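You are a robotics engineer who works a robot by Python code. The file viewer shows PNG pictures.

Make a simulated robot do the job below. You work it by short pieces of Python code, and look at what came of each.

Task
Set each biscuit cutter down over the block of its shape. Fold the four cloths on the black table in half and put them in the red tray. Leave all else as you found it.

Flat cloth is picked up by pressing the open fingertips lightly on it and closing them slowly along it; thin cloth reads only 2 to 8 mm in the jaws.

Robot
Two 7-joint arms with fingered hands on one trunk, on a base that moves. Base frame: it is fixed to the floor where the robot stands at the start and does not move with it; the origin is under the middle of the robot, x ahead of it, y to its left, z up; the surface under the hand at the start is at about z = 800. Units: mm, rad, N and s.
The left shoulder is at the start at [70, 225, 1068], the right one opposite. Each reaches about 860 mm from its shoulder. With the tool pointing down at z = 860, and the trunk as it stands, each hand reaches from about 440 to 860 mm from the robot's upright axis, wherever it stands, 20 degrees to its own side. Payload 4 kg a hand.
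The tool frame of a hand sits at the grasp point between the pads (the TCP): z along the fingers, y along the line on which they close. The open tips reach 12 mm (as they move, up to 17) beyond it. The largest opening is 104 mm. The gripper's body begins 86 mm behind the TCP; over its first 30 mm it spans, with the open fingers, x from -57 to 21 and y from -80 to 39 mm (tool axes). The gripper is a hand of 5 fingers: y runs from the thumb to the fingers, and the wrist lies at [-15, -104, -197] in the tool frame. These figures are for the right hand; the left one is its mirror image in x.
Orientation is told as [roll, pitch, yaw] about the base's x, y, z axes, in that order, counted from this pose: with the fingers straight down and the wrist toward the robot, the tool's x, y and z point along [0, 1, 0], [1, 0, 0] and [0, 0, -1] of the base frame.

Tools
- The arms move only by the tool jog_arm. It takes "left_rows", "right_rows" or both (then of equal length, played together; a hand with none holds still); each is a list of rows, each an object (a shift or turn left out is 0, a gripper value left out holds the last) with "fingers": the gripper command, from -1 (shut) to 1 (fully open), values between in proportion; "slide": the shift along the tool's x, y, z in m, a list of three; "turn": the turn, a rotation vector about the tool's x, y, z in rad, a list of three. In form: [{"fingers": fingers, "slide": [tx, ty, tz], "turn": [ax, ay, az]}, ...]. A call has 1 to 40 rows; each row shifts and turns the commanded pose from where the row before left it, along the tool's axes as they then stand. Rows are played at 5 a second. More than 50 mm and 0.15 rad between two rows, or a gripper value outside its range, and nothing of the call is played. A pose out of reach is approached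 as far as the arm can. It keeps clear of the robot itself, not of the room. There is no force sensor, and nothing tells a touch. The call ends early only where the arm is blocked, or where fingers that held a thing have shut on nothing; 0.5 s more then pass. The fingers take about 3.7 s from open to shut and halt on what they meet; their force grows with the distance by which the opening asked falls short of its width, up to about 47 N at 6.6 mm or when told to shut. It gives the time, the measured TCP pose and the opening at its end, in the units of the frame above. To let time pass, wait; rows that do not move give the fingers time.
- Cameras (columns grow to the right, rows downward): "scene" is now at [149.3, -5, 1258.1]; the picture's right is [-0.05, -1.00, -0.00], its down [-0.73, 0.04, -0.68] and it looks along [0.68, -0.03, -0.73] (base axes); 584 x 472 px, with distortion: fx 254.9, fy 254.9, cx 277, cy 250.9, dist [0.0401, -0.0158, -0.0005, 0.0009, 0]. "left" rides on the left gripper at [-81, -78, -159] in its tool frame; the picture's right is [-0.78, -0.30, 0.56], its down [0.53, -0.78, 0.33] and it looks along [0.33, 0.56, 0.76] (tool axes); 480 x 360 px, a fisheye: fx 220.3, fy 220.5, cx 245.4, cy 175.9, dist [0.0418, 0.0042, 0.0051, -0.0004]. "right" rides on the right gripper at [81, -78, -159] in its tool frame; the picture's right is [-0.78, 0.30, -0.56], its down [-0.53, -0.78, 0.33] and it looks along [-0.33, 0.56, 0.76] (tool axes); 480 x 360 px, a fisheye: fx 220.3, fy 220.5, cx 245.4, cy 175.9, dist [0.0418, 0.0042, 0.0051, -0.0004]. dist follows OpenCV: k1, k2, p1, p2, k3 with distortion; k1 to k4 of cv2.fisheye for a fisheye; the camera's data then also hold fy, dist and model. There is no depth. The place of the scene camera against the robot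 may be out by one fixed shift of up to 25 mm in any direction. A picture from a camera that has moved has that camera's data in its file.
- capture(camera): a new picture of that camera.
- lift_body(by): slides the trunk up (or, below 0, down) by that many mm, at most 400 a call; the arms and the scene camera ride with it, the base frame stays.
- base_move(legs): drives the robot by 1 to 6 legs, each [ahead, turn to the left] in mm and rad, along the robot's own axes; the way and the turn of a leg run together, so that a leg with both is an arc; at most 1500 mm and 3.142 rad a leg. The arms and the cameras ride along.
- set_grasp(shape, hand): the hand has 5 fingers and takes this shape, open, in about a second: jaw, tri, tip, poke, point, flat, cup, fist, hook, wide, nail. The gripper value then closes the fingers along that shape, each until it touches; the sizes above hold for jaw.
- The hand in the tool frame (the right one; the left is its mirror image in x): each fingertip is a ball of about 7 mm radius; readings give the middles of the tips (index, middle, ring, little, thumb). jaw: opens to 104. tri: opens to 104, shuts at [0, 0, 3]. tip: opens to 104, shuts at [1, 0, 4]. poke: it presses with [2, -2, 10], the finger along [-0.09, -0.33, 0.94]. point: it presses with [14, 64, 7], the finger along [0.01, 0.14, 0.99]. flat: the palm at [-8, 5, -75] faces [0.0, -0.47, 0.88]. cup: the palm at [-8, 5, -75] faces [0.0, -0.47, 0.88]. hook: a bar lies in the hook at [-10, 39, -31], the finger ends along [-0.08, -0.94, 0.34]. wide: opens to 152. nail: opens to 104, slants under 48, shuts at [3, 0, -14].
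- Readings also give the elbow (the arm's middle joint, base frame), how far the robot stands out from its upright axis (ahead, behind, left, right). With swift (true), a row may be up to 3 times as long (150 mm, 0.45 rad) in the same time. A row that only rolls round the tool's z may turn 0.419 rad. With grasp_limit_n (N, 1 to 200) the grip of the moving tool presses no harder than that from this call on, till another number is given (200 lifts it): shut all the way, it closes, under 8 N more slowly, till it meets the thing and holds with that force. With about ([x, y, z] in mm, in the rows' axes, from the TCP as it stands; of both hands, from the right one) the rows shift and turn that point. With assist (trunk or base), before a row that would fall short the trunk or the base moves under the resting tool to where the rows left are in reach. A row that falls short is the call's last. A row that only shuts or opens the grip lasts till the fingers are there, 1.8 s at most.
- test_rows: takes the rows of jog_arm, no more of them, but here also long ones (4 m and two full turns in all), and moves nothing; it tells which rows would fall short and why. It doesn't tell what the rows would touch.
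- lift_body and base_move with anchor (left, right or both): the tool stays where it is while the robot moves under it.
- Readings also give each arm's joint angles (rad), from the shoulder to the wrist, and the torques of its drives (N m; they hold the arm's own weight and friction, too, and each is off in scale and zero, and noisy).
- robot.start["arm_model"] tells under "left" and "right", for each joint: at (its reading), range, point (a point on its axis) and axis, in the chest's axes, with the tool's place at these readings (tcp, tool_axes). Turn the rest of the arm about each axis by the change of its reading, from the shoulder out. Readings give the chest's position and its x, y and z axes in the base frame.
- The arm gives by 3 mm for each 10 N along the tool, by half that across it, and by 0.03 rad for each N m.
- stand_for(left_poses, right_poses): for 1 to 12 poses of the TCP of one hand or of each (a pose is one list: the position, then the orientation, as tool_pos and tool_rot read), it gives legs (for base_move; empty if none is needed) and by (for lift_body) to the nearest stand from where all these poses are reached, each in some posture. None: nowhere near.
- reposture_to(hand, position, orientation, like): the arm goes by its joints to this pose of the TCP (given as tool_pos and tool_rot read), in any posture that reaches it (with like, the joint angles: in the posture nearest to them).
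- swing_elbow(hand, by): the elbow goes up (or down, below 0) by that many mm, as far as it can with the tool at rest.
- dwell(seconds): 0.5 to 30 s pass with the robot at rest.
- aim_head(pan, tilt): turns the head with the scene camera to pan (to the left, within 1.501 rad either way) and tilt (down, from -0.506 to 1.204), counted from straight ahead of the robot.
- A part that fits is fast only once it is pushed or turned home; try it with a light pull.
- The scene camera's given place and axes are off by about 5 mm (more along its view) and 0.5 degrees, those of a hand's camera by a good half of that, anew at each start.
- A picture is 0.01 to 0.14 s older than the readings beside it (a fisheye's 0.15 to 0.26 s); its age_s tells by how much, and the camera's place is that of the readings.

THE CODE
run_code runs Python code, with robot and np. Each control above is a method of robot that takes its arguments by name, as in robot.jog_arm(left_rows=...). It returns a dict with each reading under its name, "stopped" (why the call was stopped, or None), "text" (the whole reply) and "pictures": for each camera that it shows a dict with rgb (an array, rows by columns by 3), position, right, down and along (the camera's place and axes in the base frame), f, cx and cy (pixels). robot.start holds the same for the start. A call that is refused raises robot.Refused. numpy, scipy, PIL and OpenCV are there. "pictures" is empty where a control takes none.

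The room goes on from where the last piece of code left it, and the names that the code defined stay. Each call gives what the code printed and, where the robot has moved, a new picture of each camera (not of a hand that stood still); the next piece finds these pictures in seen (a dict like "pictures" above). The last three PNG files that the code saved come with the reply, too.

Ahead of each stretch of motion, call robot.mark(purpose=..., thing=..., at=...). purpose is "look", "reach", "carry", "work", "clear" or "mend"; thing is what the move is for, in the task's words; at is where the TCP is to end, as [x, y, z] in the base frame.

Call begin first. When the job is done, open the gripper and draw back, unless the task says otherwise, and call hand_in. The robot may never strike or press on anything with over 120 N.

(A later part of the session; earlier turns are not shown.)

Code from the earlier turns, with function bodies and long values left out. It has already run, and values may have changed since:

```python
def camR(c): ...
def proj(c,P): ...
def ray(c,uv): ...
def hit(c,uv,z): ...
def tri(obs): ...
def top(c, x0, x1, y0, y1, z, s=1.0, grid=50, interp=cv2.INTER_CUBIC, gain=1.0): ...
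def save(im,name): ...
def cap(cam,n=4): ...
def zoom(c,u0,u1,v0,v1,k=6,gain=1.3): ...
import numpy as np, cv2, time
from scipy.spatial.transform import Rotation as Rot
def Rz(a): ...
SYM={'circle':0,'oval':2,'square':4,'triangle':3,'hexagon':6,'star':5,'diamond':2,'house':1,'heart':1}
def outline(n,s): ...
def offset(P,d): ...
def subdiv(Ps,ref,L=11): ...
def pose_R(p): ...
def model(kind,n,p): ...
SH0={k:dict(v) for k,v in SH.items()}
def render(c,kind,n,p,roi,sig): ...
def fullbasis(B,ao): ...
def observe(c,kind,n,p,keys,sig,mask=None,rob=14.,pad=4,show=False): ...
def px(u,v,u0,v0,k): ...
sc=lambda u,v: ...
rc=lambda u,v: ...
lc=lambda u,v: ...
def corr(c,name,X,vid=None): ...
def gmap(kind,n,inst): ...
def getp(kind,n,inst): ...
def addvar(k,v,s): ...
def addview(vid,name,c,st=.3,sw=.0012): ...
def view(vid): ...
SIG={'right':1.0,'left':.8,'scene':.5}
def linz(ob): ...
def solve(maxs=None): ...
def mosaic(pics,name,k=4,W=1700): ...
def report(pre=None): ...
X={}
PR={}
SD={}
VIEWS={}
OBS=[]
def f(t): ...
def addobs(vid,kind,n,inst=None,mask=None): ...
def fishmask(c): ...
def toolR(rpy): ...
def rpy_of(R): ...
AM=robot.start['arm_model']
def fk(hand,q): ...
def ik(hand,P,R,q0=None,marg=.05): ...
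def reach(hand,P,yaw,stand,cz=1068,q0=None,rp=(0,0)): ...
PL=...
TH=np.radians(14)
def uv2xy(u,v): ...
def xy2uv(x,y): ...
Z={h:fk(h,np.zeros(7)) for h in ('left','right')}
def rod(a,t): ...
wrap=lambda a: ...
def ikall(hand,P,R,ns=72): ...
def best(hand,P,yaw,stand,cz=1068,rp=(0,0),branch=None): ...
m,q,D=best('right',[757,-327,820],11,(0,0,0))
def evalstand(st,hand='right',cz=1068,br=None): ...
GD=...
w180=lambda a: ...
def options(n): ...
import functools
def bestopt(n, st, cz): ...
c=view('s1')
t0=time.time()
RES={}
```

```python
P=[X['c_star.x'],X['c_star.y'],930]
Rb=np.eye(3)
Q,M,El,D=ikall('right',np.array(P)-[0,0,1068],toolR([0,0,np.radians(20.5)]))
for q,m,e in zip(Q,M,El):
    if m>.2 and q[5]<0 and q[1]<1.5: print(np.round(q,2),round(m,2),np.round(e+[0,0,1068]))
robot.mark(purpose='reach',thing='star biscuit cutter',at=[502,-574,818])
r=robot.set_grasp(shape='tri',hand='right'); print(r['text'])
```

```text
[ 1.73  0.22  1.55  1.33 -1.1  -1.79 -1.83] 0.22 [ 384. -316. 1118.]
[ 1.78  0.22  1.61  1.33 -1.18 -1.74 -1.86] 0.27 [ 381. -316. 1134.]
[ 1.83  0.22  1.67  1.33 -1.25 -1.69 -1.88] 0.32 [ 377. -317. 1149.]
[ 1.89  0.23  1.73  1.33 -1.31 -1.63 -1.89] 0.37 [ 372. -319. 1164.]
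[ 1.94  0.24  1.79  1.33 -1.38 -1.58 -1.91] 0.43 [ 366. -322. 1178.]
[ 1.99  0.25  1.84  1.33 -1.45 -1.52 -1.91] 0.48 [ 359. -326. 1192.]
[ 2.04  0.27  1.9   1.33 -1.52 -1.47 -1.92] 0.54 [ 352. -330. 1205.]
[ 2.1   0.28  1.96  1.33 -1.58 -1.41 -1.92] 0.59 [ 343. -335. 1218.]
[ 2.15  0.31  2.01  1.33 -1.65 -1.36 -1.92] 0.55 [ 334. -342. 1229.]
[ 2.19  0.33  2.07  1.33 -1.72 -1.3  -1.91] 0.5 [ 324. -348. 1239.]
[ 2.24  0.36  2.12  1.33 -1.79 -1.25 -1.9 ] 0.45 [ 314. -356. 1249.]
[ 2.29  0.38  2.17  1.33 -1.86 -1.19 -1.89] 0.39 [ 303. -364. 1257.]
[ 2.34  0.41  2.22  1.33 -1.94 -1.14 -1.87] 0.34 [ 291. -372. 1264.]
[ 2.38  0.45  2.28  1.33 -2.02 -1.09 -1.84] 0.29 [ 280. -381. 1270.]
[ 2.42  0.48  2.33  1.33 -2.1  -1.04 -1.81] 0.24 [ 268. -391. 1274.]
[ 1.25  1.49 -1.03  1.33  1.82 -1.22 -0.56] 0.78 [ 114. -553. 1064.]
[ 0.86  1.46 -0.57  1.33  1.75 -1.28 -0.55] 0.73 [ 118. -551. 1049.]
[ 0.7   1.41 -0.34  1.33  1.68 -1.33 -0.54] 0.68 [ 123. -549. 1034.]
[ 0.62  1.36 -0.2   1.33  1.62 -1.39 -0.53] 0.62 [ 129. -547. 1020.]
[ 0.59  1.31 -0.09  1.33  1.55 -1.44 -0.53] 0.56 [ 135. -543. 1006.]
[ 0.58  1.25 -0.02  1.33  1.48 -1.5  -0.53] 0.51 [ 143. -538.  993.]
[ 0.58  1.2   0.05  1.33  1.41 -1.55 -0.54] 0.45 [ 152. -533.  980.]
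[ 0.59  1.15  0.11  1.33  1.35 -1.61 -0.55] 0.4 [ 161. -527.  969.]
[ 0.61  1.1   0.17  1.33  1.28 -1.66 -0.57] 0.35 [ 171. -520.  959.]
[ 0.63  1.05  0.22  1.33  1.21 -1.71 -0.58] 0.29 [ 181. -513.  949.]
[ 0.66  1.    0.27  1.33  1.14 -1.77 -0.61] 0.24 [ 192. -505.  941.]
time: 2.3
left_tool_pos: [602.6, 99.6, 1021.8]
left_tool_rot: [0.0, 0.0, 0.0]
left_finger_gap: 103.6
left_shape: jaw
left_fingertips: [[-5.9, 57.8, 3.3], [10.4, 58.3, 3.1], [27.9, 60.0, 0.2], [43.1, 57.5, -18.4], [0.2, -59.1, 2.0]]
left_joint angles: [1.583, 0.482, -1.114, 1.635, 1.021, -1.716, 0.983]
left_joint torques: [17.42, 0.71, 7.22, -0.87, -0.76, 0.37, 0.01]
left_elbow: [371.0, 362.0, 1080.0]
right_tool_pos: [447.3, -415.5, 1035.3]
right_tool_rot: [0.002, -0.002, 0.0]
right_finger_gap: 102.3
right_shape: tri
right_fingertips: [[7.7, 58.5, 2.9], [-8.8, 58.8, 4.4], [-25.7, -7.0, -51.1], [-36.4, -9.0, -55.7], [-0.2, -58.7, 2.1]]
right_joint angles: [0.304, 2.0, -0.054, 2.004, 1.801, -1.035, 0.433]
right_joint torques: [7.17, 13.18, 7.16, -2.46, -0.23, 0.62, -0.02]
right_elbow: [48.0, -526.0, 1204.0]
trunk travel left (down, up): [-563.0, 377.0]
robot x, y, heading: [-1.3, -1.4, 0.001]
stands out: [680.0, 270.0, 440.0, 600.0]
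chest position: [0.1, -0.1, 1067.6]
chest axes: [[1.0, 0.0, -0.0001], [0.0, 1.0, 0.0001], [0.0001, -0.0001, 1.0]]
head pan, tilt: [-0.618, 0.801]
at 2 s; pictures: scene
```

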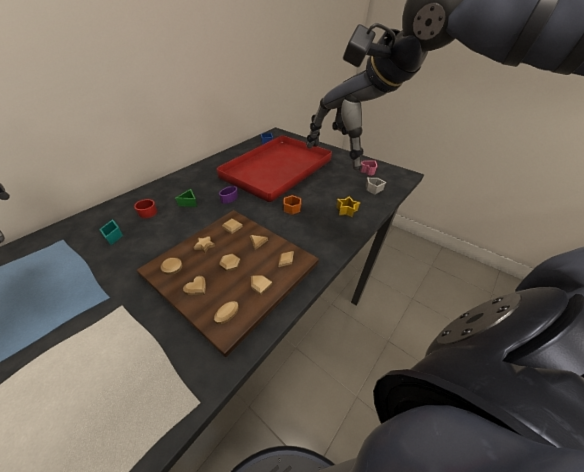

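```python
src3=r'''
from scipy.interpolate import CubicSpline, PchipInterpolator
ST={}
def upd(r):
    if 'right_tool_pos' in r: ST.update({k:v for k,v in r.items() if k!='pictures'})
    return r
def pose(h): return np.array(ST[h+'_tool_pos'],float),toolR(ST[h+'_tool_rot'])
def brief(h='right'):
    for k in ([h] if h!='both' else ['left','right']):
        print(k,ST[k+'_tool_pos'],np.round(np.degrees(ST[k+'_tool_rot']),2),'gap',ST[k+'_finger_gap'],'q',ST[k+'_joint angles'],'elb',ST[k+'_elbow'])
    print('  t',ST['time'],'base',ST['robot x, y, heading'],'chest',ST['chest position'],'stopped:',ST['stopped'])
def YR(yaw,roll=0,pitch=0): return toolR(np.radians([roll,pitch,yaw]))
def fcmd(g): return float(np.clip(g/52-1,-1,1))
def samples(P0,R0_,wps,v=42,w=.125,n=None,ease=1.6):
    Ps=np.array([P0]+[np.array(p,float) for p,_ in wps]); rv=[np.zeros(3)]+[Rot.from_matrix(R@R0_.T).as_rotvec() for _,R in wps]; rv=np.array(rv)
    seg=np.maximum(np.maximum(np.linalg.norm(np.diff(Ps,axis=0),axis=1)/v,np.linalg.norm(np.diff(rv,axis=0),axis=1)/w),1e-3)
    s=np.r_[0,np.cumsum(seg)]; f=PchipInterpolator(s,np.c_[Ps,rv]); ss=np.linspace(0,s[-1],400); Y=f(ss)
    d=np.maximum(np.linalg.norm(np.diff(Y[:,:3],axis=0),axis=1)/v,np.linalg.norm(np.diff(Y[:,3:],axis=0),axis=1)/w)+1e-9; L=np.r_[0,np.cumsum(d)]
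    if n is None: n=max(2,int(np.ceil(L[-1]+ease*.8)))
    k=np.arange(n)+.5; sp=np.minimum(1,np.minimum(k,n-k)/ease+.12); t=np.cumsum(sp)/sp.sum()*L[-1]
    Y=f(np.interp(t,L,ss))
    return [(y[:3],Rot.from_rotvec(y[3:]).as_matrix()@R0_) for y in Y]
def torows(P,R,pts,fing=None):
    rows=[]
    for i,(p,r) in enumerate(pts):
        row={'slide':[float(a) for a in R.T@(p-P)/1000],'turn':[float(a) for a in Rot.from_matrix(R.T@r).as_rotvec()]}
        if fing is not None and fing[i] is not None: row['fingers']=fing[i]
        rows.append(row); P,R=p,r
    return rows
def mkrows(h,wps,gap=None,gfrom=0,**kw):
    P,R=pose(h); pts=samples(P,R,wps,**kw)
    return torows(P,R,pts,None if gap is None else [fcmd(gap) if i>=gfrom else None for i in range(len(pts))])
def play(h,rows,test=True,**kw):
    if test:
        t=robot.test_rows(**{h+'_rows':rows}); 
        if 'short' in t['text'] and 'no row' not in t['text'].lower(): print('TEST:',t['text']); return None
    r=upd(robot.jog_arm(**{h+'_rows':rows},**kw)); brief(h); return r
def go(h,wps,gap=None,gfrom=0,jog={},**kw): return play(h,mkrows(h,wps,gap,gfrom,**kw),**jog)
def mark(p,t,at): robot.mark(purpose=p,thing=t,at=[float(a) for a in at])
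def cpos(n,k='c'): return np.array([X[f'{k}_{n}.x'],X[f'{k}_{n}.y']])
def overlay(c,items,k=3,roi=None,gain=1.3):
    u0,u1,v0,v1=roi or (0,c['rgb'].shape[1],0,c['rgb'].shape[0]); im=zoom(c,u0,u1,v0,v1,k,gain).copy()
    for kind,n,p in items:
        W,_,tr=model(kind,n,p); U=((proj(c,W)-[u0,v0])+.5)*k-.5
        for i,col in (((2,(0,255,255)),(0,(255,0,255))) if kind=='b' else ((7,(0,255,0)),(3,(255,0,255)))):
            if U[i].min()>-3000: cv2.polylines(im,[np.round(U[i]*16).astype(np.int32)],True,col,1,cv2.LINE_AA,4)
    return im
'''
exec(src3); upd(r)
P=[*cpos('hexagon'),920]; yaw=51.5
Q,M,El,D=ikall('right',np.array(P)-[0,0,1068],YR(yaw))
ok=(Q[:,5]<0)&(Q[:,1]<1.4)&(Q[:,2]<0); i=np.where(ok,M,-1).argmax(); print(np.round(Q[i],2),M[i],El[i])
mark('reach','hexagon biscuit cutter',[*P[:2],818])
r=upd(robot.reposture_to(hand='right',position=[float(a) for a in P],orientation=[0,0,float(np.radians(yaw))],like=[float(a) for a in Q[i]])); brief()
c=cap('right',4); addview('r1','right',c); addview('s2','scene',cap('scene',4),st=2)
ALL=lambda:[(k,n,getp(k,n,f'{k}_{n}')) for n in SH0 for k in 'bc']
save(overlay(view('r1'),ALL()),'z1')
```

```text
[ 1.72  1.08 -1.65  1.03  2.14 -1.28 -1.01] 0.7195867757102783 [ 241.78438425 -506.21377036   24.25012332]
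right [602.5, -452.2, 919.6] [ 0.29 -0.17 51.62] gap 102.3 q [1.662, 1.077, -1.546, 1.019, 2.093, -1.312, -1.0] elb [243.0, -506.0, 1083.0]
  t 5.5 base [-1.3, -1.4, 0.001] chest [0.1, -0.3, 1066.7] stopped: None
at 5 s; pictures: scene, right, z1.png
```

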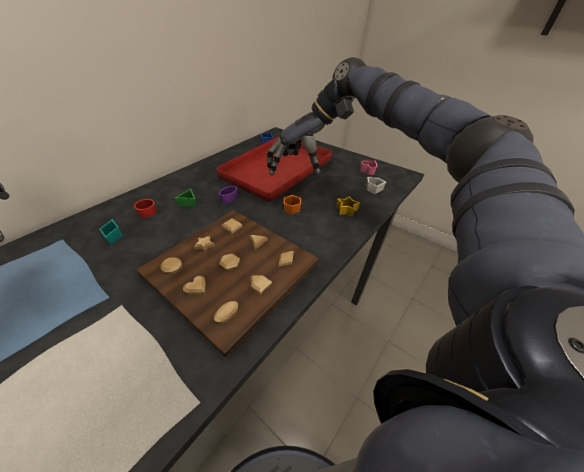

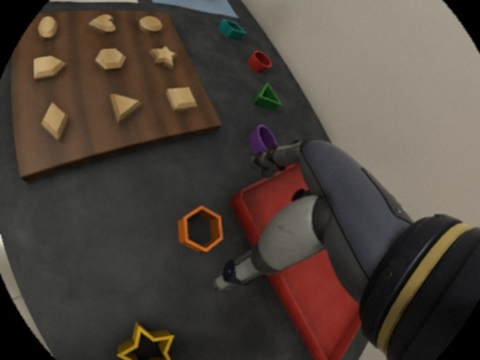

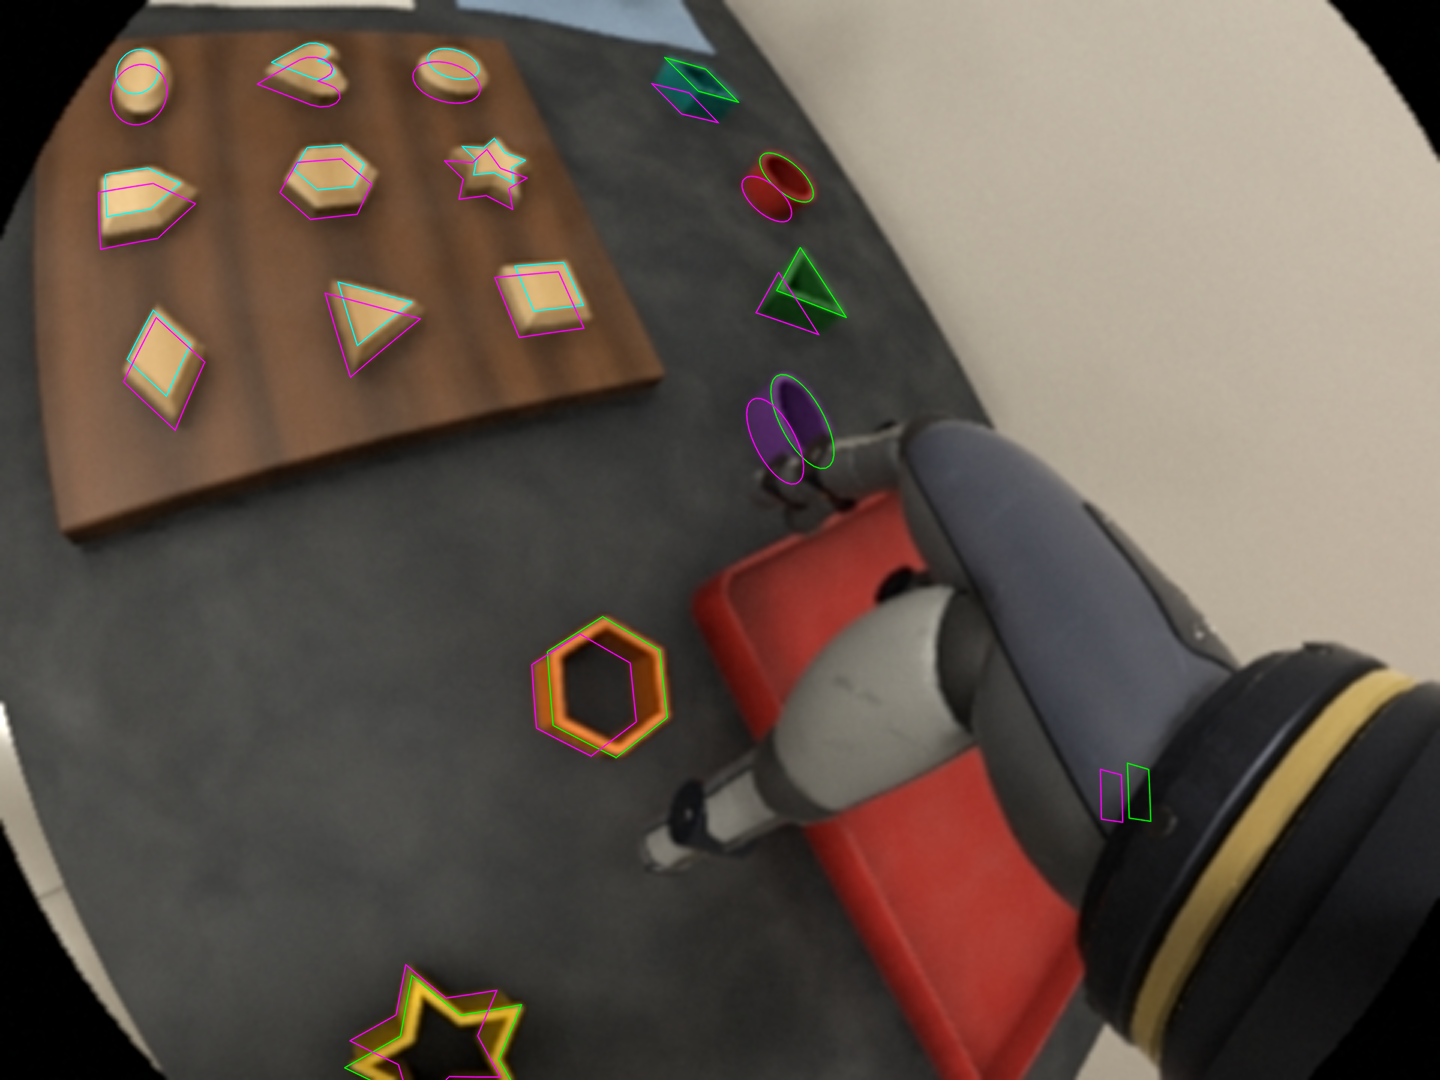

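```python
for n in SH0: addobs('r1','b',n)
for n in ('hexagon','star','triangle','circle','diamond'): addobs('r1','c',n)
def refit(n=3,obs=None):
    for it in range(n):
        for ob in (obs or OBS): linz(ob)
        solve()
def report():
    print({k:(round(float(X[k]),2),round(float(SD.get(k,0)),2)) for k in ['zt','zb','bh','ch','k','H','gap','wall','lip','lh']})
    for cam in ('right','left','scene'): print(cam,np.round([X[f'{cam}.t{i}'] for i in range(3)],2),np.round([SD[f'{cam}.t{i}'] for i in range(3)],2),np.round([X[f'{cam}.w{i}'] for i in range(3)],4))
    for n in SH0:
        print(n,{k:round(float(X[f'{n}.{k}']),1) for k in SH0[n]},*[f"| {i} {X[i+'.x']:.1f} {X[i+'.y']:.1f} {np.degrees(X[i+'.th']):.1f} ±{SD[i+'.x']:.1f} {SD[i+'.y']:.1f} {np.degrees(SD[i+'.th']):.1f}" for i in ('b_'+n,'c_'+n,'s_'+n) if i+'.x' in X])
refit(6); report()
print({v:np.round([X[f'{v}.t{i}'] for i in range(3)]+[X[f'{v}.w{i}']*1000 for i in range(3)],2) for v in VIEWS})
mosaic([o['pic'] for o in OBS if o['id'][0]=='r1'],'z1',5)
save(zoom(view('s2'),320,400,145,230,12),'z2')
```

```text
{'zt': (802.01, 1.53), 'zb': (820.85, 1.51), 'bh': (14.14, 0.15), 'ch': (6.39, 0.08), 'k': (0.74, 0.0), 'H': (27.01, 0.13), 'gap': (0.84, 0.07), 'wall': (2.33, 0.09), 'lip': (1.28, 0.08), 'lh': (2.12, 0.36)}
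right [-0.21 -0.24 -1.13] [1.08 0.93 1.3 ] [-0.0019 -0.0046 -0.0019]
left [-0.47 -0.21  2.91] [1.39 1.28 1.41] [-0.003   0.0015 -0.004 ]
scene [1.53 8.49 2.83] [1.38 1.6  1.44] [0.0049 0.0042 0.0011]
circle {'r': 21.9} | b_circle 565.2 -82.8 13.5 ±0.8 0.8 0.0 | c_circle 828.6 -100.5 -0.0 ±1.0 1.0 0.0
oval {'a': 14.9, 'b': 26.7} | b_oval 390.8 -126.7 14.0 ±0.8 0.8 0.5 | c_oval 756.9 -324.7 11.1 ±0.9 1.0 0.5
square {'r': 18.8} | b_square 609.1 -257.1 13.9 ±0.7 0.7 0.4 | c_square 1038.0 -654.0 -27.0 ±20.0 20.0 28.6
triangle {'r': 27.0} | b_triangle 521.6 -279.2 14.3 ±0.7 0.7 0.4 | c_triangle 804.8 -215.2 -39.9 ±0.9 1.0 0.4
hexagon {'r': 24.0} | b_hexagon 500.1 -192.0 14.2 ±0.8 0.7 0.4 | c_hexagon 603.2 -450.4 21.7 ±0.8 0.8 0.4
star {'r': 26.0, 'ri': 14.2} | b_star 587.0 -170.0 14.0 ±0.8 0.7 0.4 | c_star 502.7 -573.7 20.6 ±1.0 0.9 0.4
diamond {'a': 17.3, 'b': 27.4} | b_diamond 434.7 -301.6 14.1 ±0.7 0.8 0.4 | c_diamond 774.3 -0.3 65.7 ±1.1 1.0 0.4
house {'w': 18.0, 'lo': 21.1, 'sh': 5.0, 'hi': 24.9} | b_house 413.0 -214.0 14.2 ±0.8 0.8 0.4 | c_house 535.4 -726.5 2.9 ±1.6 1.7 0.8
heart {'r': 11.2, 'cx': 8.2, 'cy': 13.4, 'tip': 26.5} | b_heart 478.8 -104.6 15.0 ±0.9 0.8 0.4 | c_heart 622.1 -805.9 96.3 ±1.9 2.2 1.1
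{'r0': array([ 0.05, -0.07,  0.04,  0.02, -0.2 ,  0.18]), 'l0': array([ 0.03,  0.02, -0.03, -0.23,  0.16,  0.38]), 's0': array([ 0.05, -0.03, -0.02, -0.15, -0.2 , -0.28]), 's1': array([-1.28,  2.34,  0.37,  0.13,  0.02,  0.2 ]), 'r1': array([-0.1 ,  0.  , -0.03, -0.38,  0.5 ,  0.  ]), 's2': array([0., 0., 0., 0., 0., 0.])}
at 5 s; pictures: z1.png, z2.png
```

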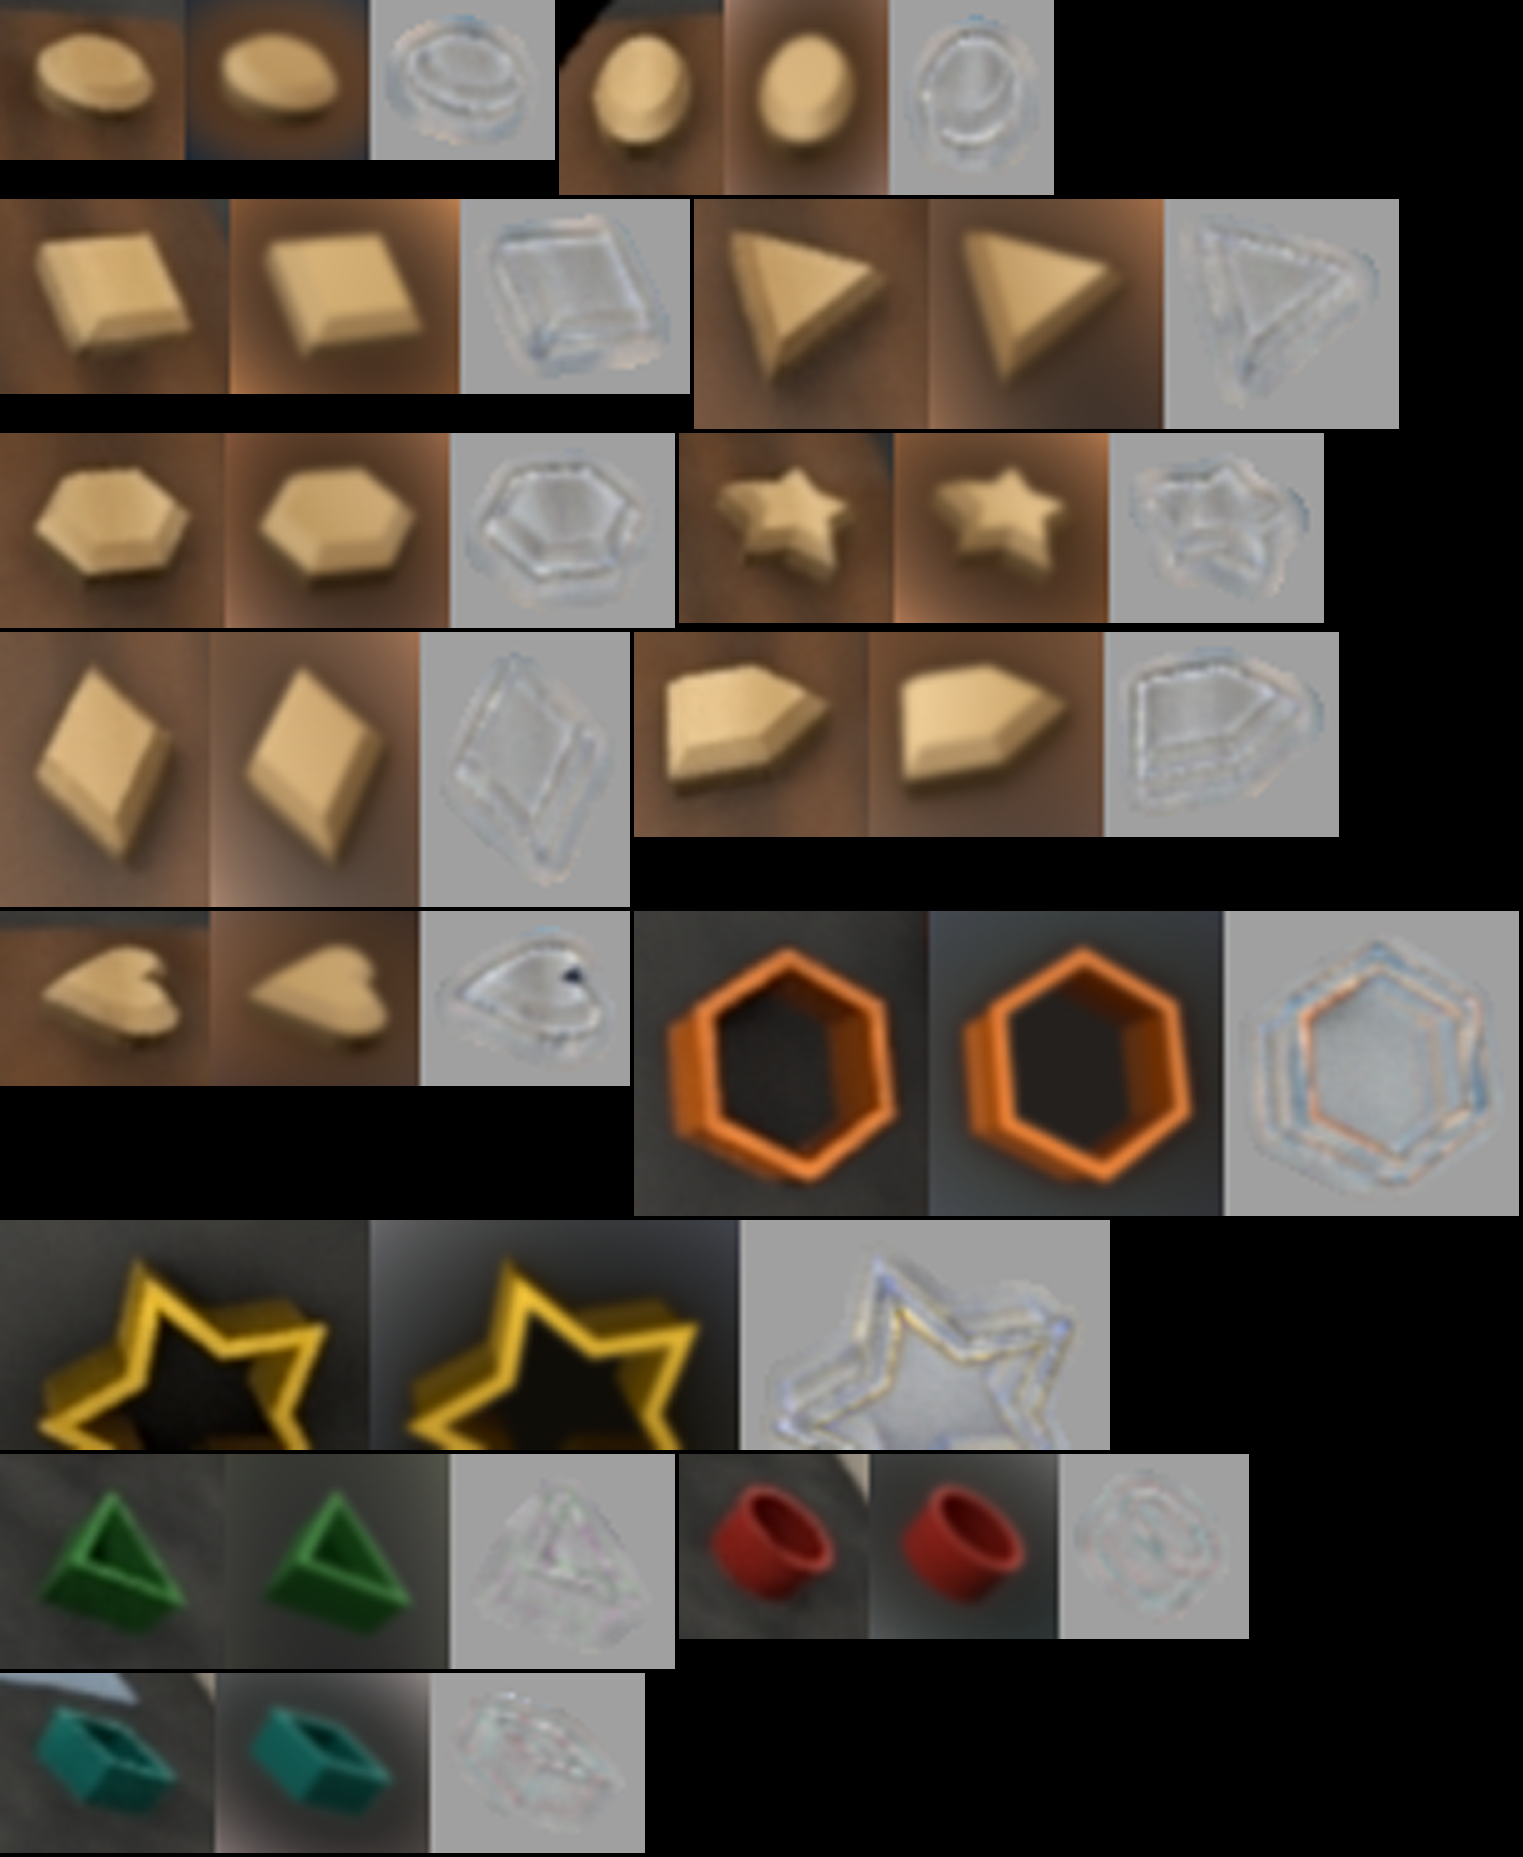

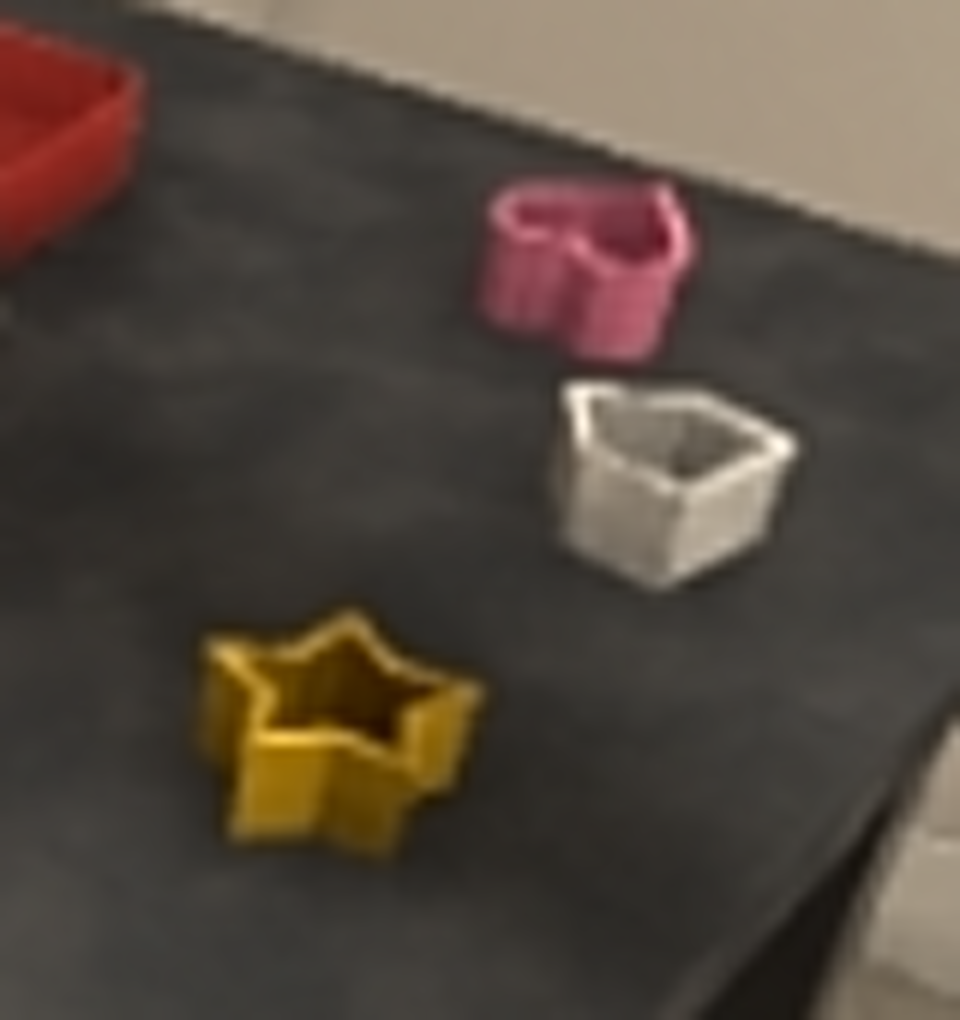

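```python
p=cpos('hexagon'); yaw=np.degrees(X['c_hexagon.th'])+30
rows=mkrows('right',[([*p,827],YR(yaw))],gap=66,v=15)
print(len(rows),robot.test_rows(right_rows=rows)['text'])
r=upd(robot.jog_arm(right_rows=rows)); brief(); print(ST['right_fingertips'])
c=cap('right',4); addview('r2','right',c)
save(overlay(view('r2'),ALL(),5,(100,380,100,340)),'z1')
```

```text
8 every row is in reach
right fingertips at the last pose, as now bent (base frame): [[633.0, -400.0, 824.0], [647.0, -410.0, 823.0], [619.0, -471.0, 883.0], [626.0, -480.0, 890.0], [566.0, -498.0, 826.0]]
right [603.4, -451.0, 827.2] [-0.11  0.11 51.62] gap 68.9 q [1.456, 1.079, -1.534, 1.028, 2.124, -1.143, -1.101] elb [243.0, -506.0, 1051.0]
  t 7.5 base [-1.3, -1.4, 0.001] chest [0.1, -0.2, 1069.9] stopped: None
[[8.9, 40.1, 4.4], [-9.2, 40.2, 3.7], [-25.5, -7.3, -54.9], [-37.0, -8.2, -62.3], [0.1, -40.6, 3.0]]
at 7 s; pictures: scene, right, z1.png
```

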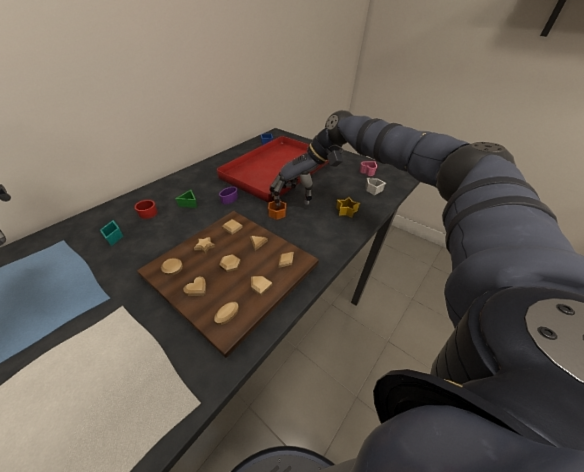

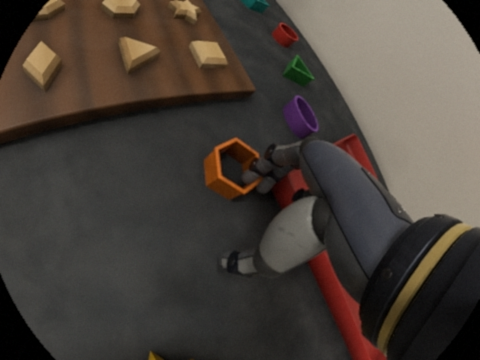

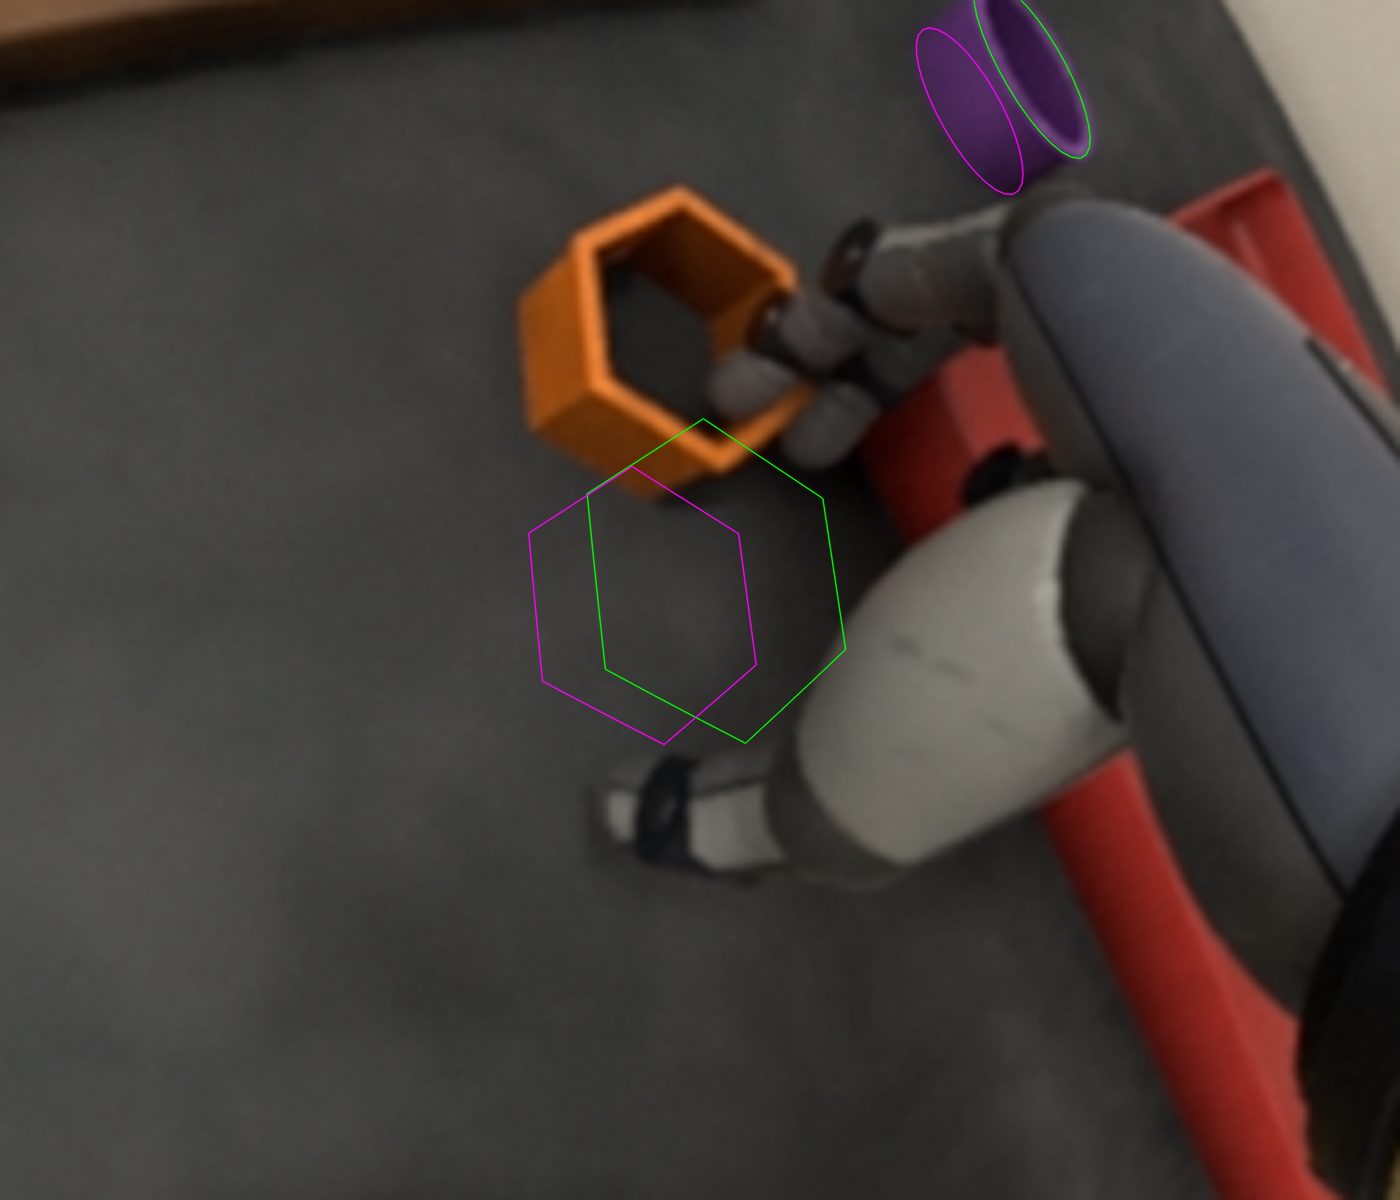

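```python
addview('s3','scene',cap('scene',4),st=2)
c=view('r2')
V=[px(u,v,100,100,5) for u,v in [(680,186),(573,238),(588,385),(722,475)]]
H3=hit(c,np.array(V),829); print(H3, np.linalg.norm(np.diff(H3,axis=0),axis=1))
def fitone(obs,kind,n,p,keys=('x','y','th'),it=8,rob=14.):
    p=dict(p)
    for i in range(it):
        H=np.diag([1/({'th':.5,'rx':.2,'ry':.2}.get(k,20))**2 for k in keys]); g=np.zeros(len(keys)); os_=[]
        for vid,mask in obs:
            o=observe(view(vid),kind,n,p,keys,SIG[VIEWS[vid][0]],mask,show=True,rob=rob); H=H+o['H']; g=g+o['g']; os_.append(o)
        d=np.linalg.solve(H,g)
        for k,a in zip(keys,d): p[k]=p.get(k,0)+a
    return p,os_,np.sqrt(np.diag(np.linalg.inv(H)))
p=getp('c','hexagon','c_hexagon'); cen=(H3[0]+H3[3])/2; p.update(x=cen[0],y=cen[1],th=np.arctan2(*(H3[0]-H3[3])[1::-1]))
p,os_,sd=fitone([('r2',None)],'c','hexagon',p,('x','y','th','z','rx','ry')); print({k:round(p[k],3) for k in ('x','y','th','z','rx','ry')},sd)
P,R=pose('right'); print('tips',np.array(ST['right_fingertips'])@R.T+P)
save(overlay(view('r2'),[('c','hexagon',p)],8,(190,320,120,220)),'z1')
save(overlay(view('s3'),[('c','hexagon',p)],10,(240,340,160,240)),'z2')
```

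```text
[[ 615.86848265 -374.02566718  829.        ]
 [ 588.96483738 -385.76206263  829.        ]
 [ 585.32298004 -413.64629717  829.        ]
 [ 608.42740185 -432.39531603  829.        ]] [29.35215677 28.12105369 29.75466375]
{'x': np.float64(613.318), 'y': np.float64(-402.328), 'th': np.float64(1.448), 'z': np.float64(800.526), 'rx': np.float64(-0.001), 'ry': np.float64(0.004)} [0.24269219 0.18379704 0.00403679 0.2831165  0.0043836  0.00392831]
tips [[ 621.31937507 -414.05078956  822.7020177 ]
 [ 635.57070689 -425.20730557  823.4380148 ]
 [ 618.84076655 -472.39952573  882.16538025]
 [ 627.29502375 -480.22373948  889.59015059]
 [ 578.11708522 -482.77457677  824.28101195]]
at 7 s; pictures: z1.png, z2.png
```

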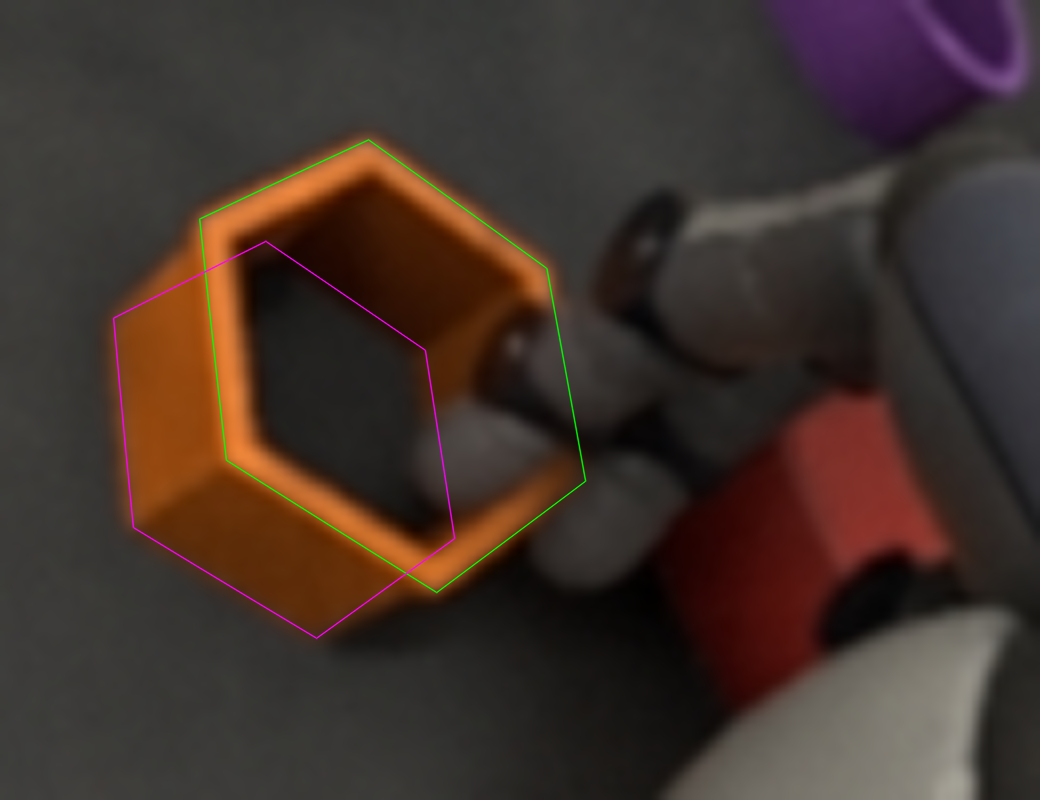

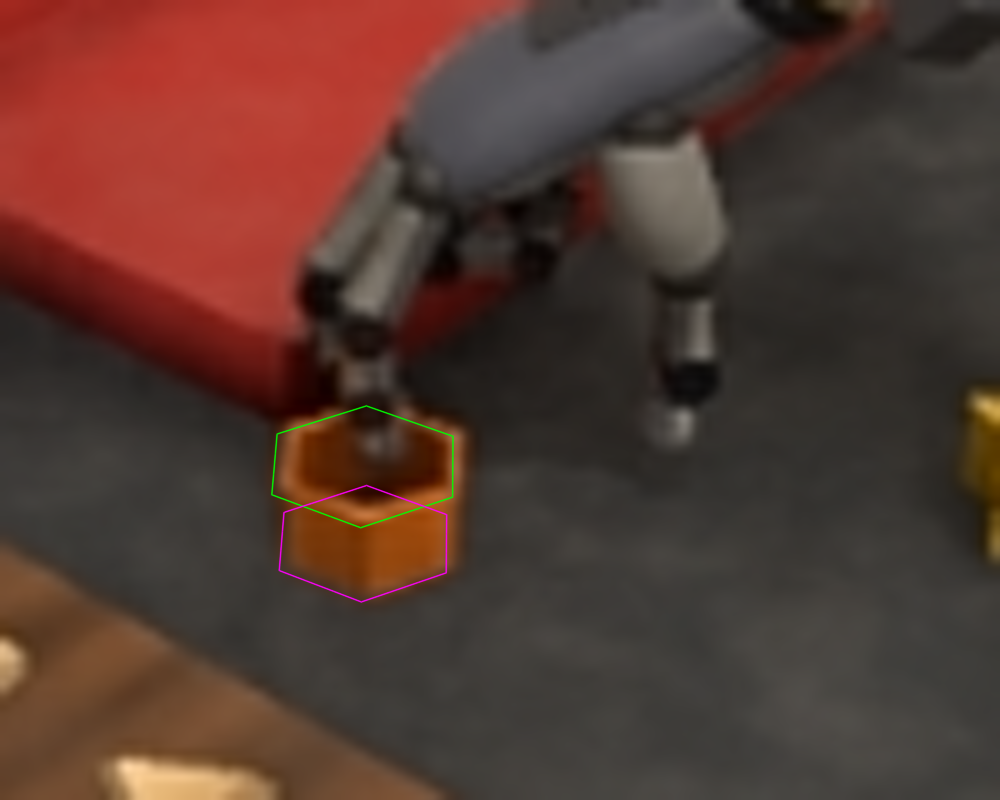

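```python
OBS[:]=[o for o in OBS]
addvar('c2_hexagon.x',612.5,10); addvar('c2_hexagon.y',-403,10); addvar('c2_hexagon.th',np.radians(23),.3)
for n in ('diamond','triangle','square'): addobs('r2','b',n)
for n in ('triangle','circle'): addobs('r2','c',n)
P,R=pose('right')
mark('mend','hexagon biscuit cutter',[612.5,-403,821])
go('right',[(P+[0,0,20],R),(P+[1,5,29],R),([612.5,-403,858],YR(53))],v=11)
c=cap('right',4); addview('r3','right',c)
addobs('r3','c','hexagon','c2_hexagon')
save(overlay(view('r3'),[('c','hexagon',getp('c','hexagon','c2_hexagon'))]+[a for a in ALL() if a[0]=='b'],3),'z1')
```

```text
right [612.6, -402.8, 858.2] [-0.11  0.23 52.71] gap 69.1 q [1.557, 1.052, -1.585, 1.141, 2.084, -1.131, -0.953] elb [251.0, -502.0, 1064.0]
  t 9.8 base [-1.3, -1.4, 0.001] chest [0.2, -0.2, 1066.7] stopped: None
at 10 s; pictures: scene, right, z1.png
```

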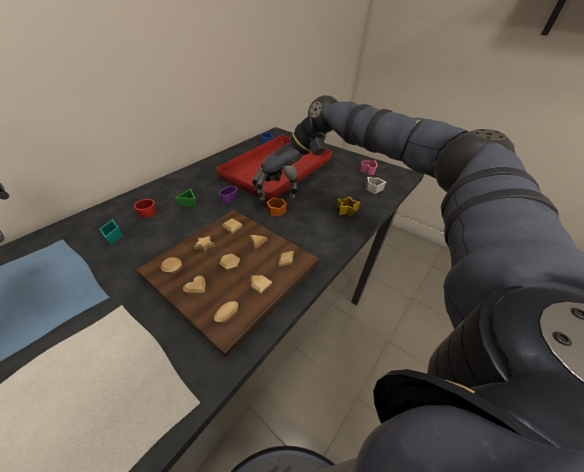

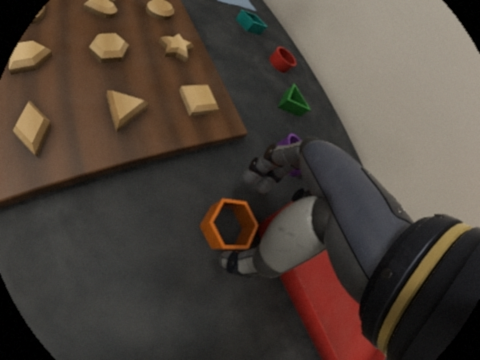

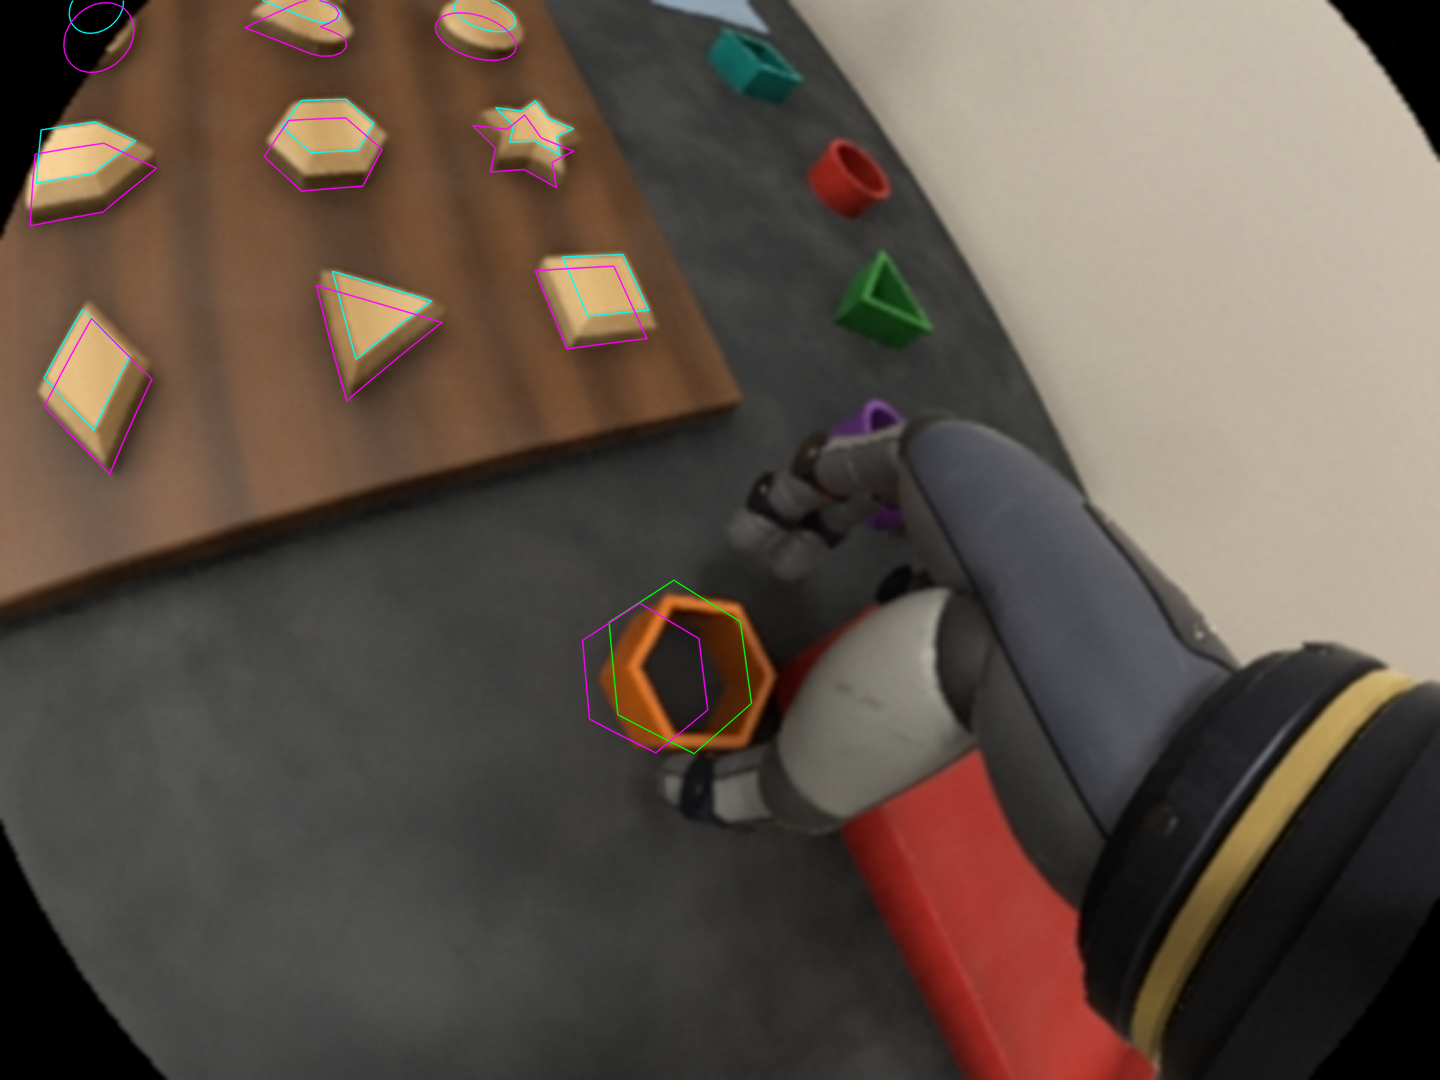

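```python
c=view('r3'); H3=hit(c,np.array([px(u,v,0,0,3) for u,v in [(670,594),(742,604),(776,677),(744,746),(668,748),(626,668)]]),829); cen=H3.mean(0)
X['c2_hexagon.x'],X['c2_hexagon.y']=cen[:2]; X['c2_hexagon.th']=np.arctan2(*(H3[0]-H3[3])[1::-1])
for k in ('x','y','th'): PR['c2_hexagon.'+k]=(X['c2_hexagon.'+k],PR['c2_hexagon.'+k][1])
for n in ('diamond','triangle','square','hexagon','star'): addobs('r3','b',n)
for n in ('triangle','circle','diamond'): addobs('r3','c',n)
refit(5); report(); print(cpos('hexagon','c2'),np.degrees(X['c2_hexagon.th']))
print({v:np.round([X[f'{v}.t{i}'] for i in range(3)]+[X[f'{v}.w{i}']*1000 for i in range(3)],2) for v in VIEWS})
mosaic([o['pic'] for o in OBS if o['id'][0] in('r3','r2')],'z1',4)
```

```text
{'zt': (801.93, 1.52), 'zb': (820.51, 1.5), 'bh': (14.48, 0.11), 'ch': (6.22, 0.06), 'k': (0.75, 0.0), 'H': (27.14, 0.11), 'gap': (0.81, 0.06), 'wall': (2.28, 0.07), 'lip': (1.28, 0.07), 'lh': (1.94, 0.3)}
right [-0.61 -0.51 -1.33] [1.01 0.84 1.26] [-0.0018 -0.0047 -0.0021]
left [-0.93 -0.09  3.13] [1.37 1.24 1.38] [-0.0032  0.0016 -0.0037]
scene [1.2  8.31 2.64] [1.3  1.53 1.4 ] [0.0045 0.004  0.0013]
circle {'r': 22.0} | b_circle 565.2 -82.3 13.5 ±0.8 0.7 0.0 | c_circle 828.5 -99.9 -0.0 ±0.9 1.0 0.0
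oval {'a': 14.9, 'b': 26.7} | b_oval 390.9 -126.2 13.9 ±0.7 0.7 0.5 | c_oval 756.8 -324.3 10.9 ±0.8 0.9 0.5
square {'r': 18.8} | b_square 609.1 -256.6 14.2 ±0.6 0.7 0.3 | c_square 1038.0 -654.0 -27.0 ±20.0 20.0 28.6
triangle {'r': 27.0} | b_triangle 521.7 -278.7 14.2 ±0.6 0.6 0.3 | c_triangle 804.8 -214.7 -39.9 ±0.8 0.9 0.3
hexagon {'r': 24.0} | b_hexagon 500.1 -191.6 14.2 ±0.6 0.6 0.4 | c_hexagon 603.2 -449.9 21.9 ±0.8 0.7 0.4
star {'r': 26.0, 'ri': 14.3} | b_star 587.1 -169.4 14.0 ±0.7 0.7 0.3 | c_star 502.7 -573.2 20.4 ±0.9 0.8 0.4
diamond {'a': 17.5, 'b': 27.7} | b_diamond 434.8 -301.0 14.2 ±0.6 0.7 0.3 | c_diamond 774.4 0.3 65.9 ±1.0 0.9 0.4
house {'w': 18.0, 'lo': 21.2, 'sh': 4.8, 'hi': 24.8} | b_house 413.1 -213.5 14.2 ±0.7 0.7 0.4 | c_house 535.5 -725.8 2.7 ±1.5 1.6 0.8
heart {'r': 11.2, 'cx': 8.7, 'cy': 13.4, 'tip': 26.1} | b_heart 478.3 -104.3 15.2 ±0.8 0.7 0.4 | c_heart 621.8 -805.5 96.0 ±1.9 2.1 1.1
[ 620.13383712 -406.25245782] 106.62799854539728
{'r0': array([ 0.07, -0.07,  0.05,  0.02, -0.23, -0.08]), 'l0': array([ 0.03,  0.02, -0.03, -0.22,  0.19,  0.37]), 's0': array([ 0.05, -0.03, -0.02, -0.08, -0.32, -0.28]), 's1': array([-1.46,  2.36,  0.46,  0.14,  0.17,  0.19]), 'r1': array([ 0.18,  0.13, -0.08, -0.24,  0.01, -0.24]), 's2': array([0., 0., 0., 0., 0., 0.]), 'r2': array([-0.2 , -0.07,  0.07, -0.01,  0.52,  0.01]), 's3': array([0., 0., 0., 0., 0., 0.]), 'r3': array([-0.11, -0.06, -0.03, -0.16, -0.01,  0.5 ])}
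at 10 s; pictures: z1.png
```

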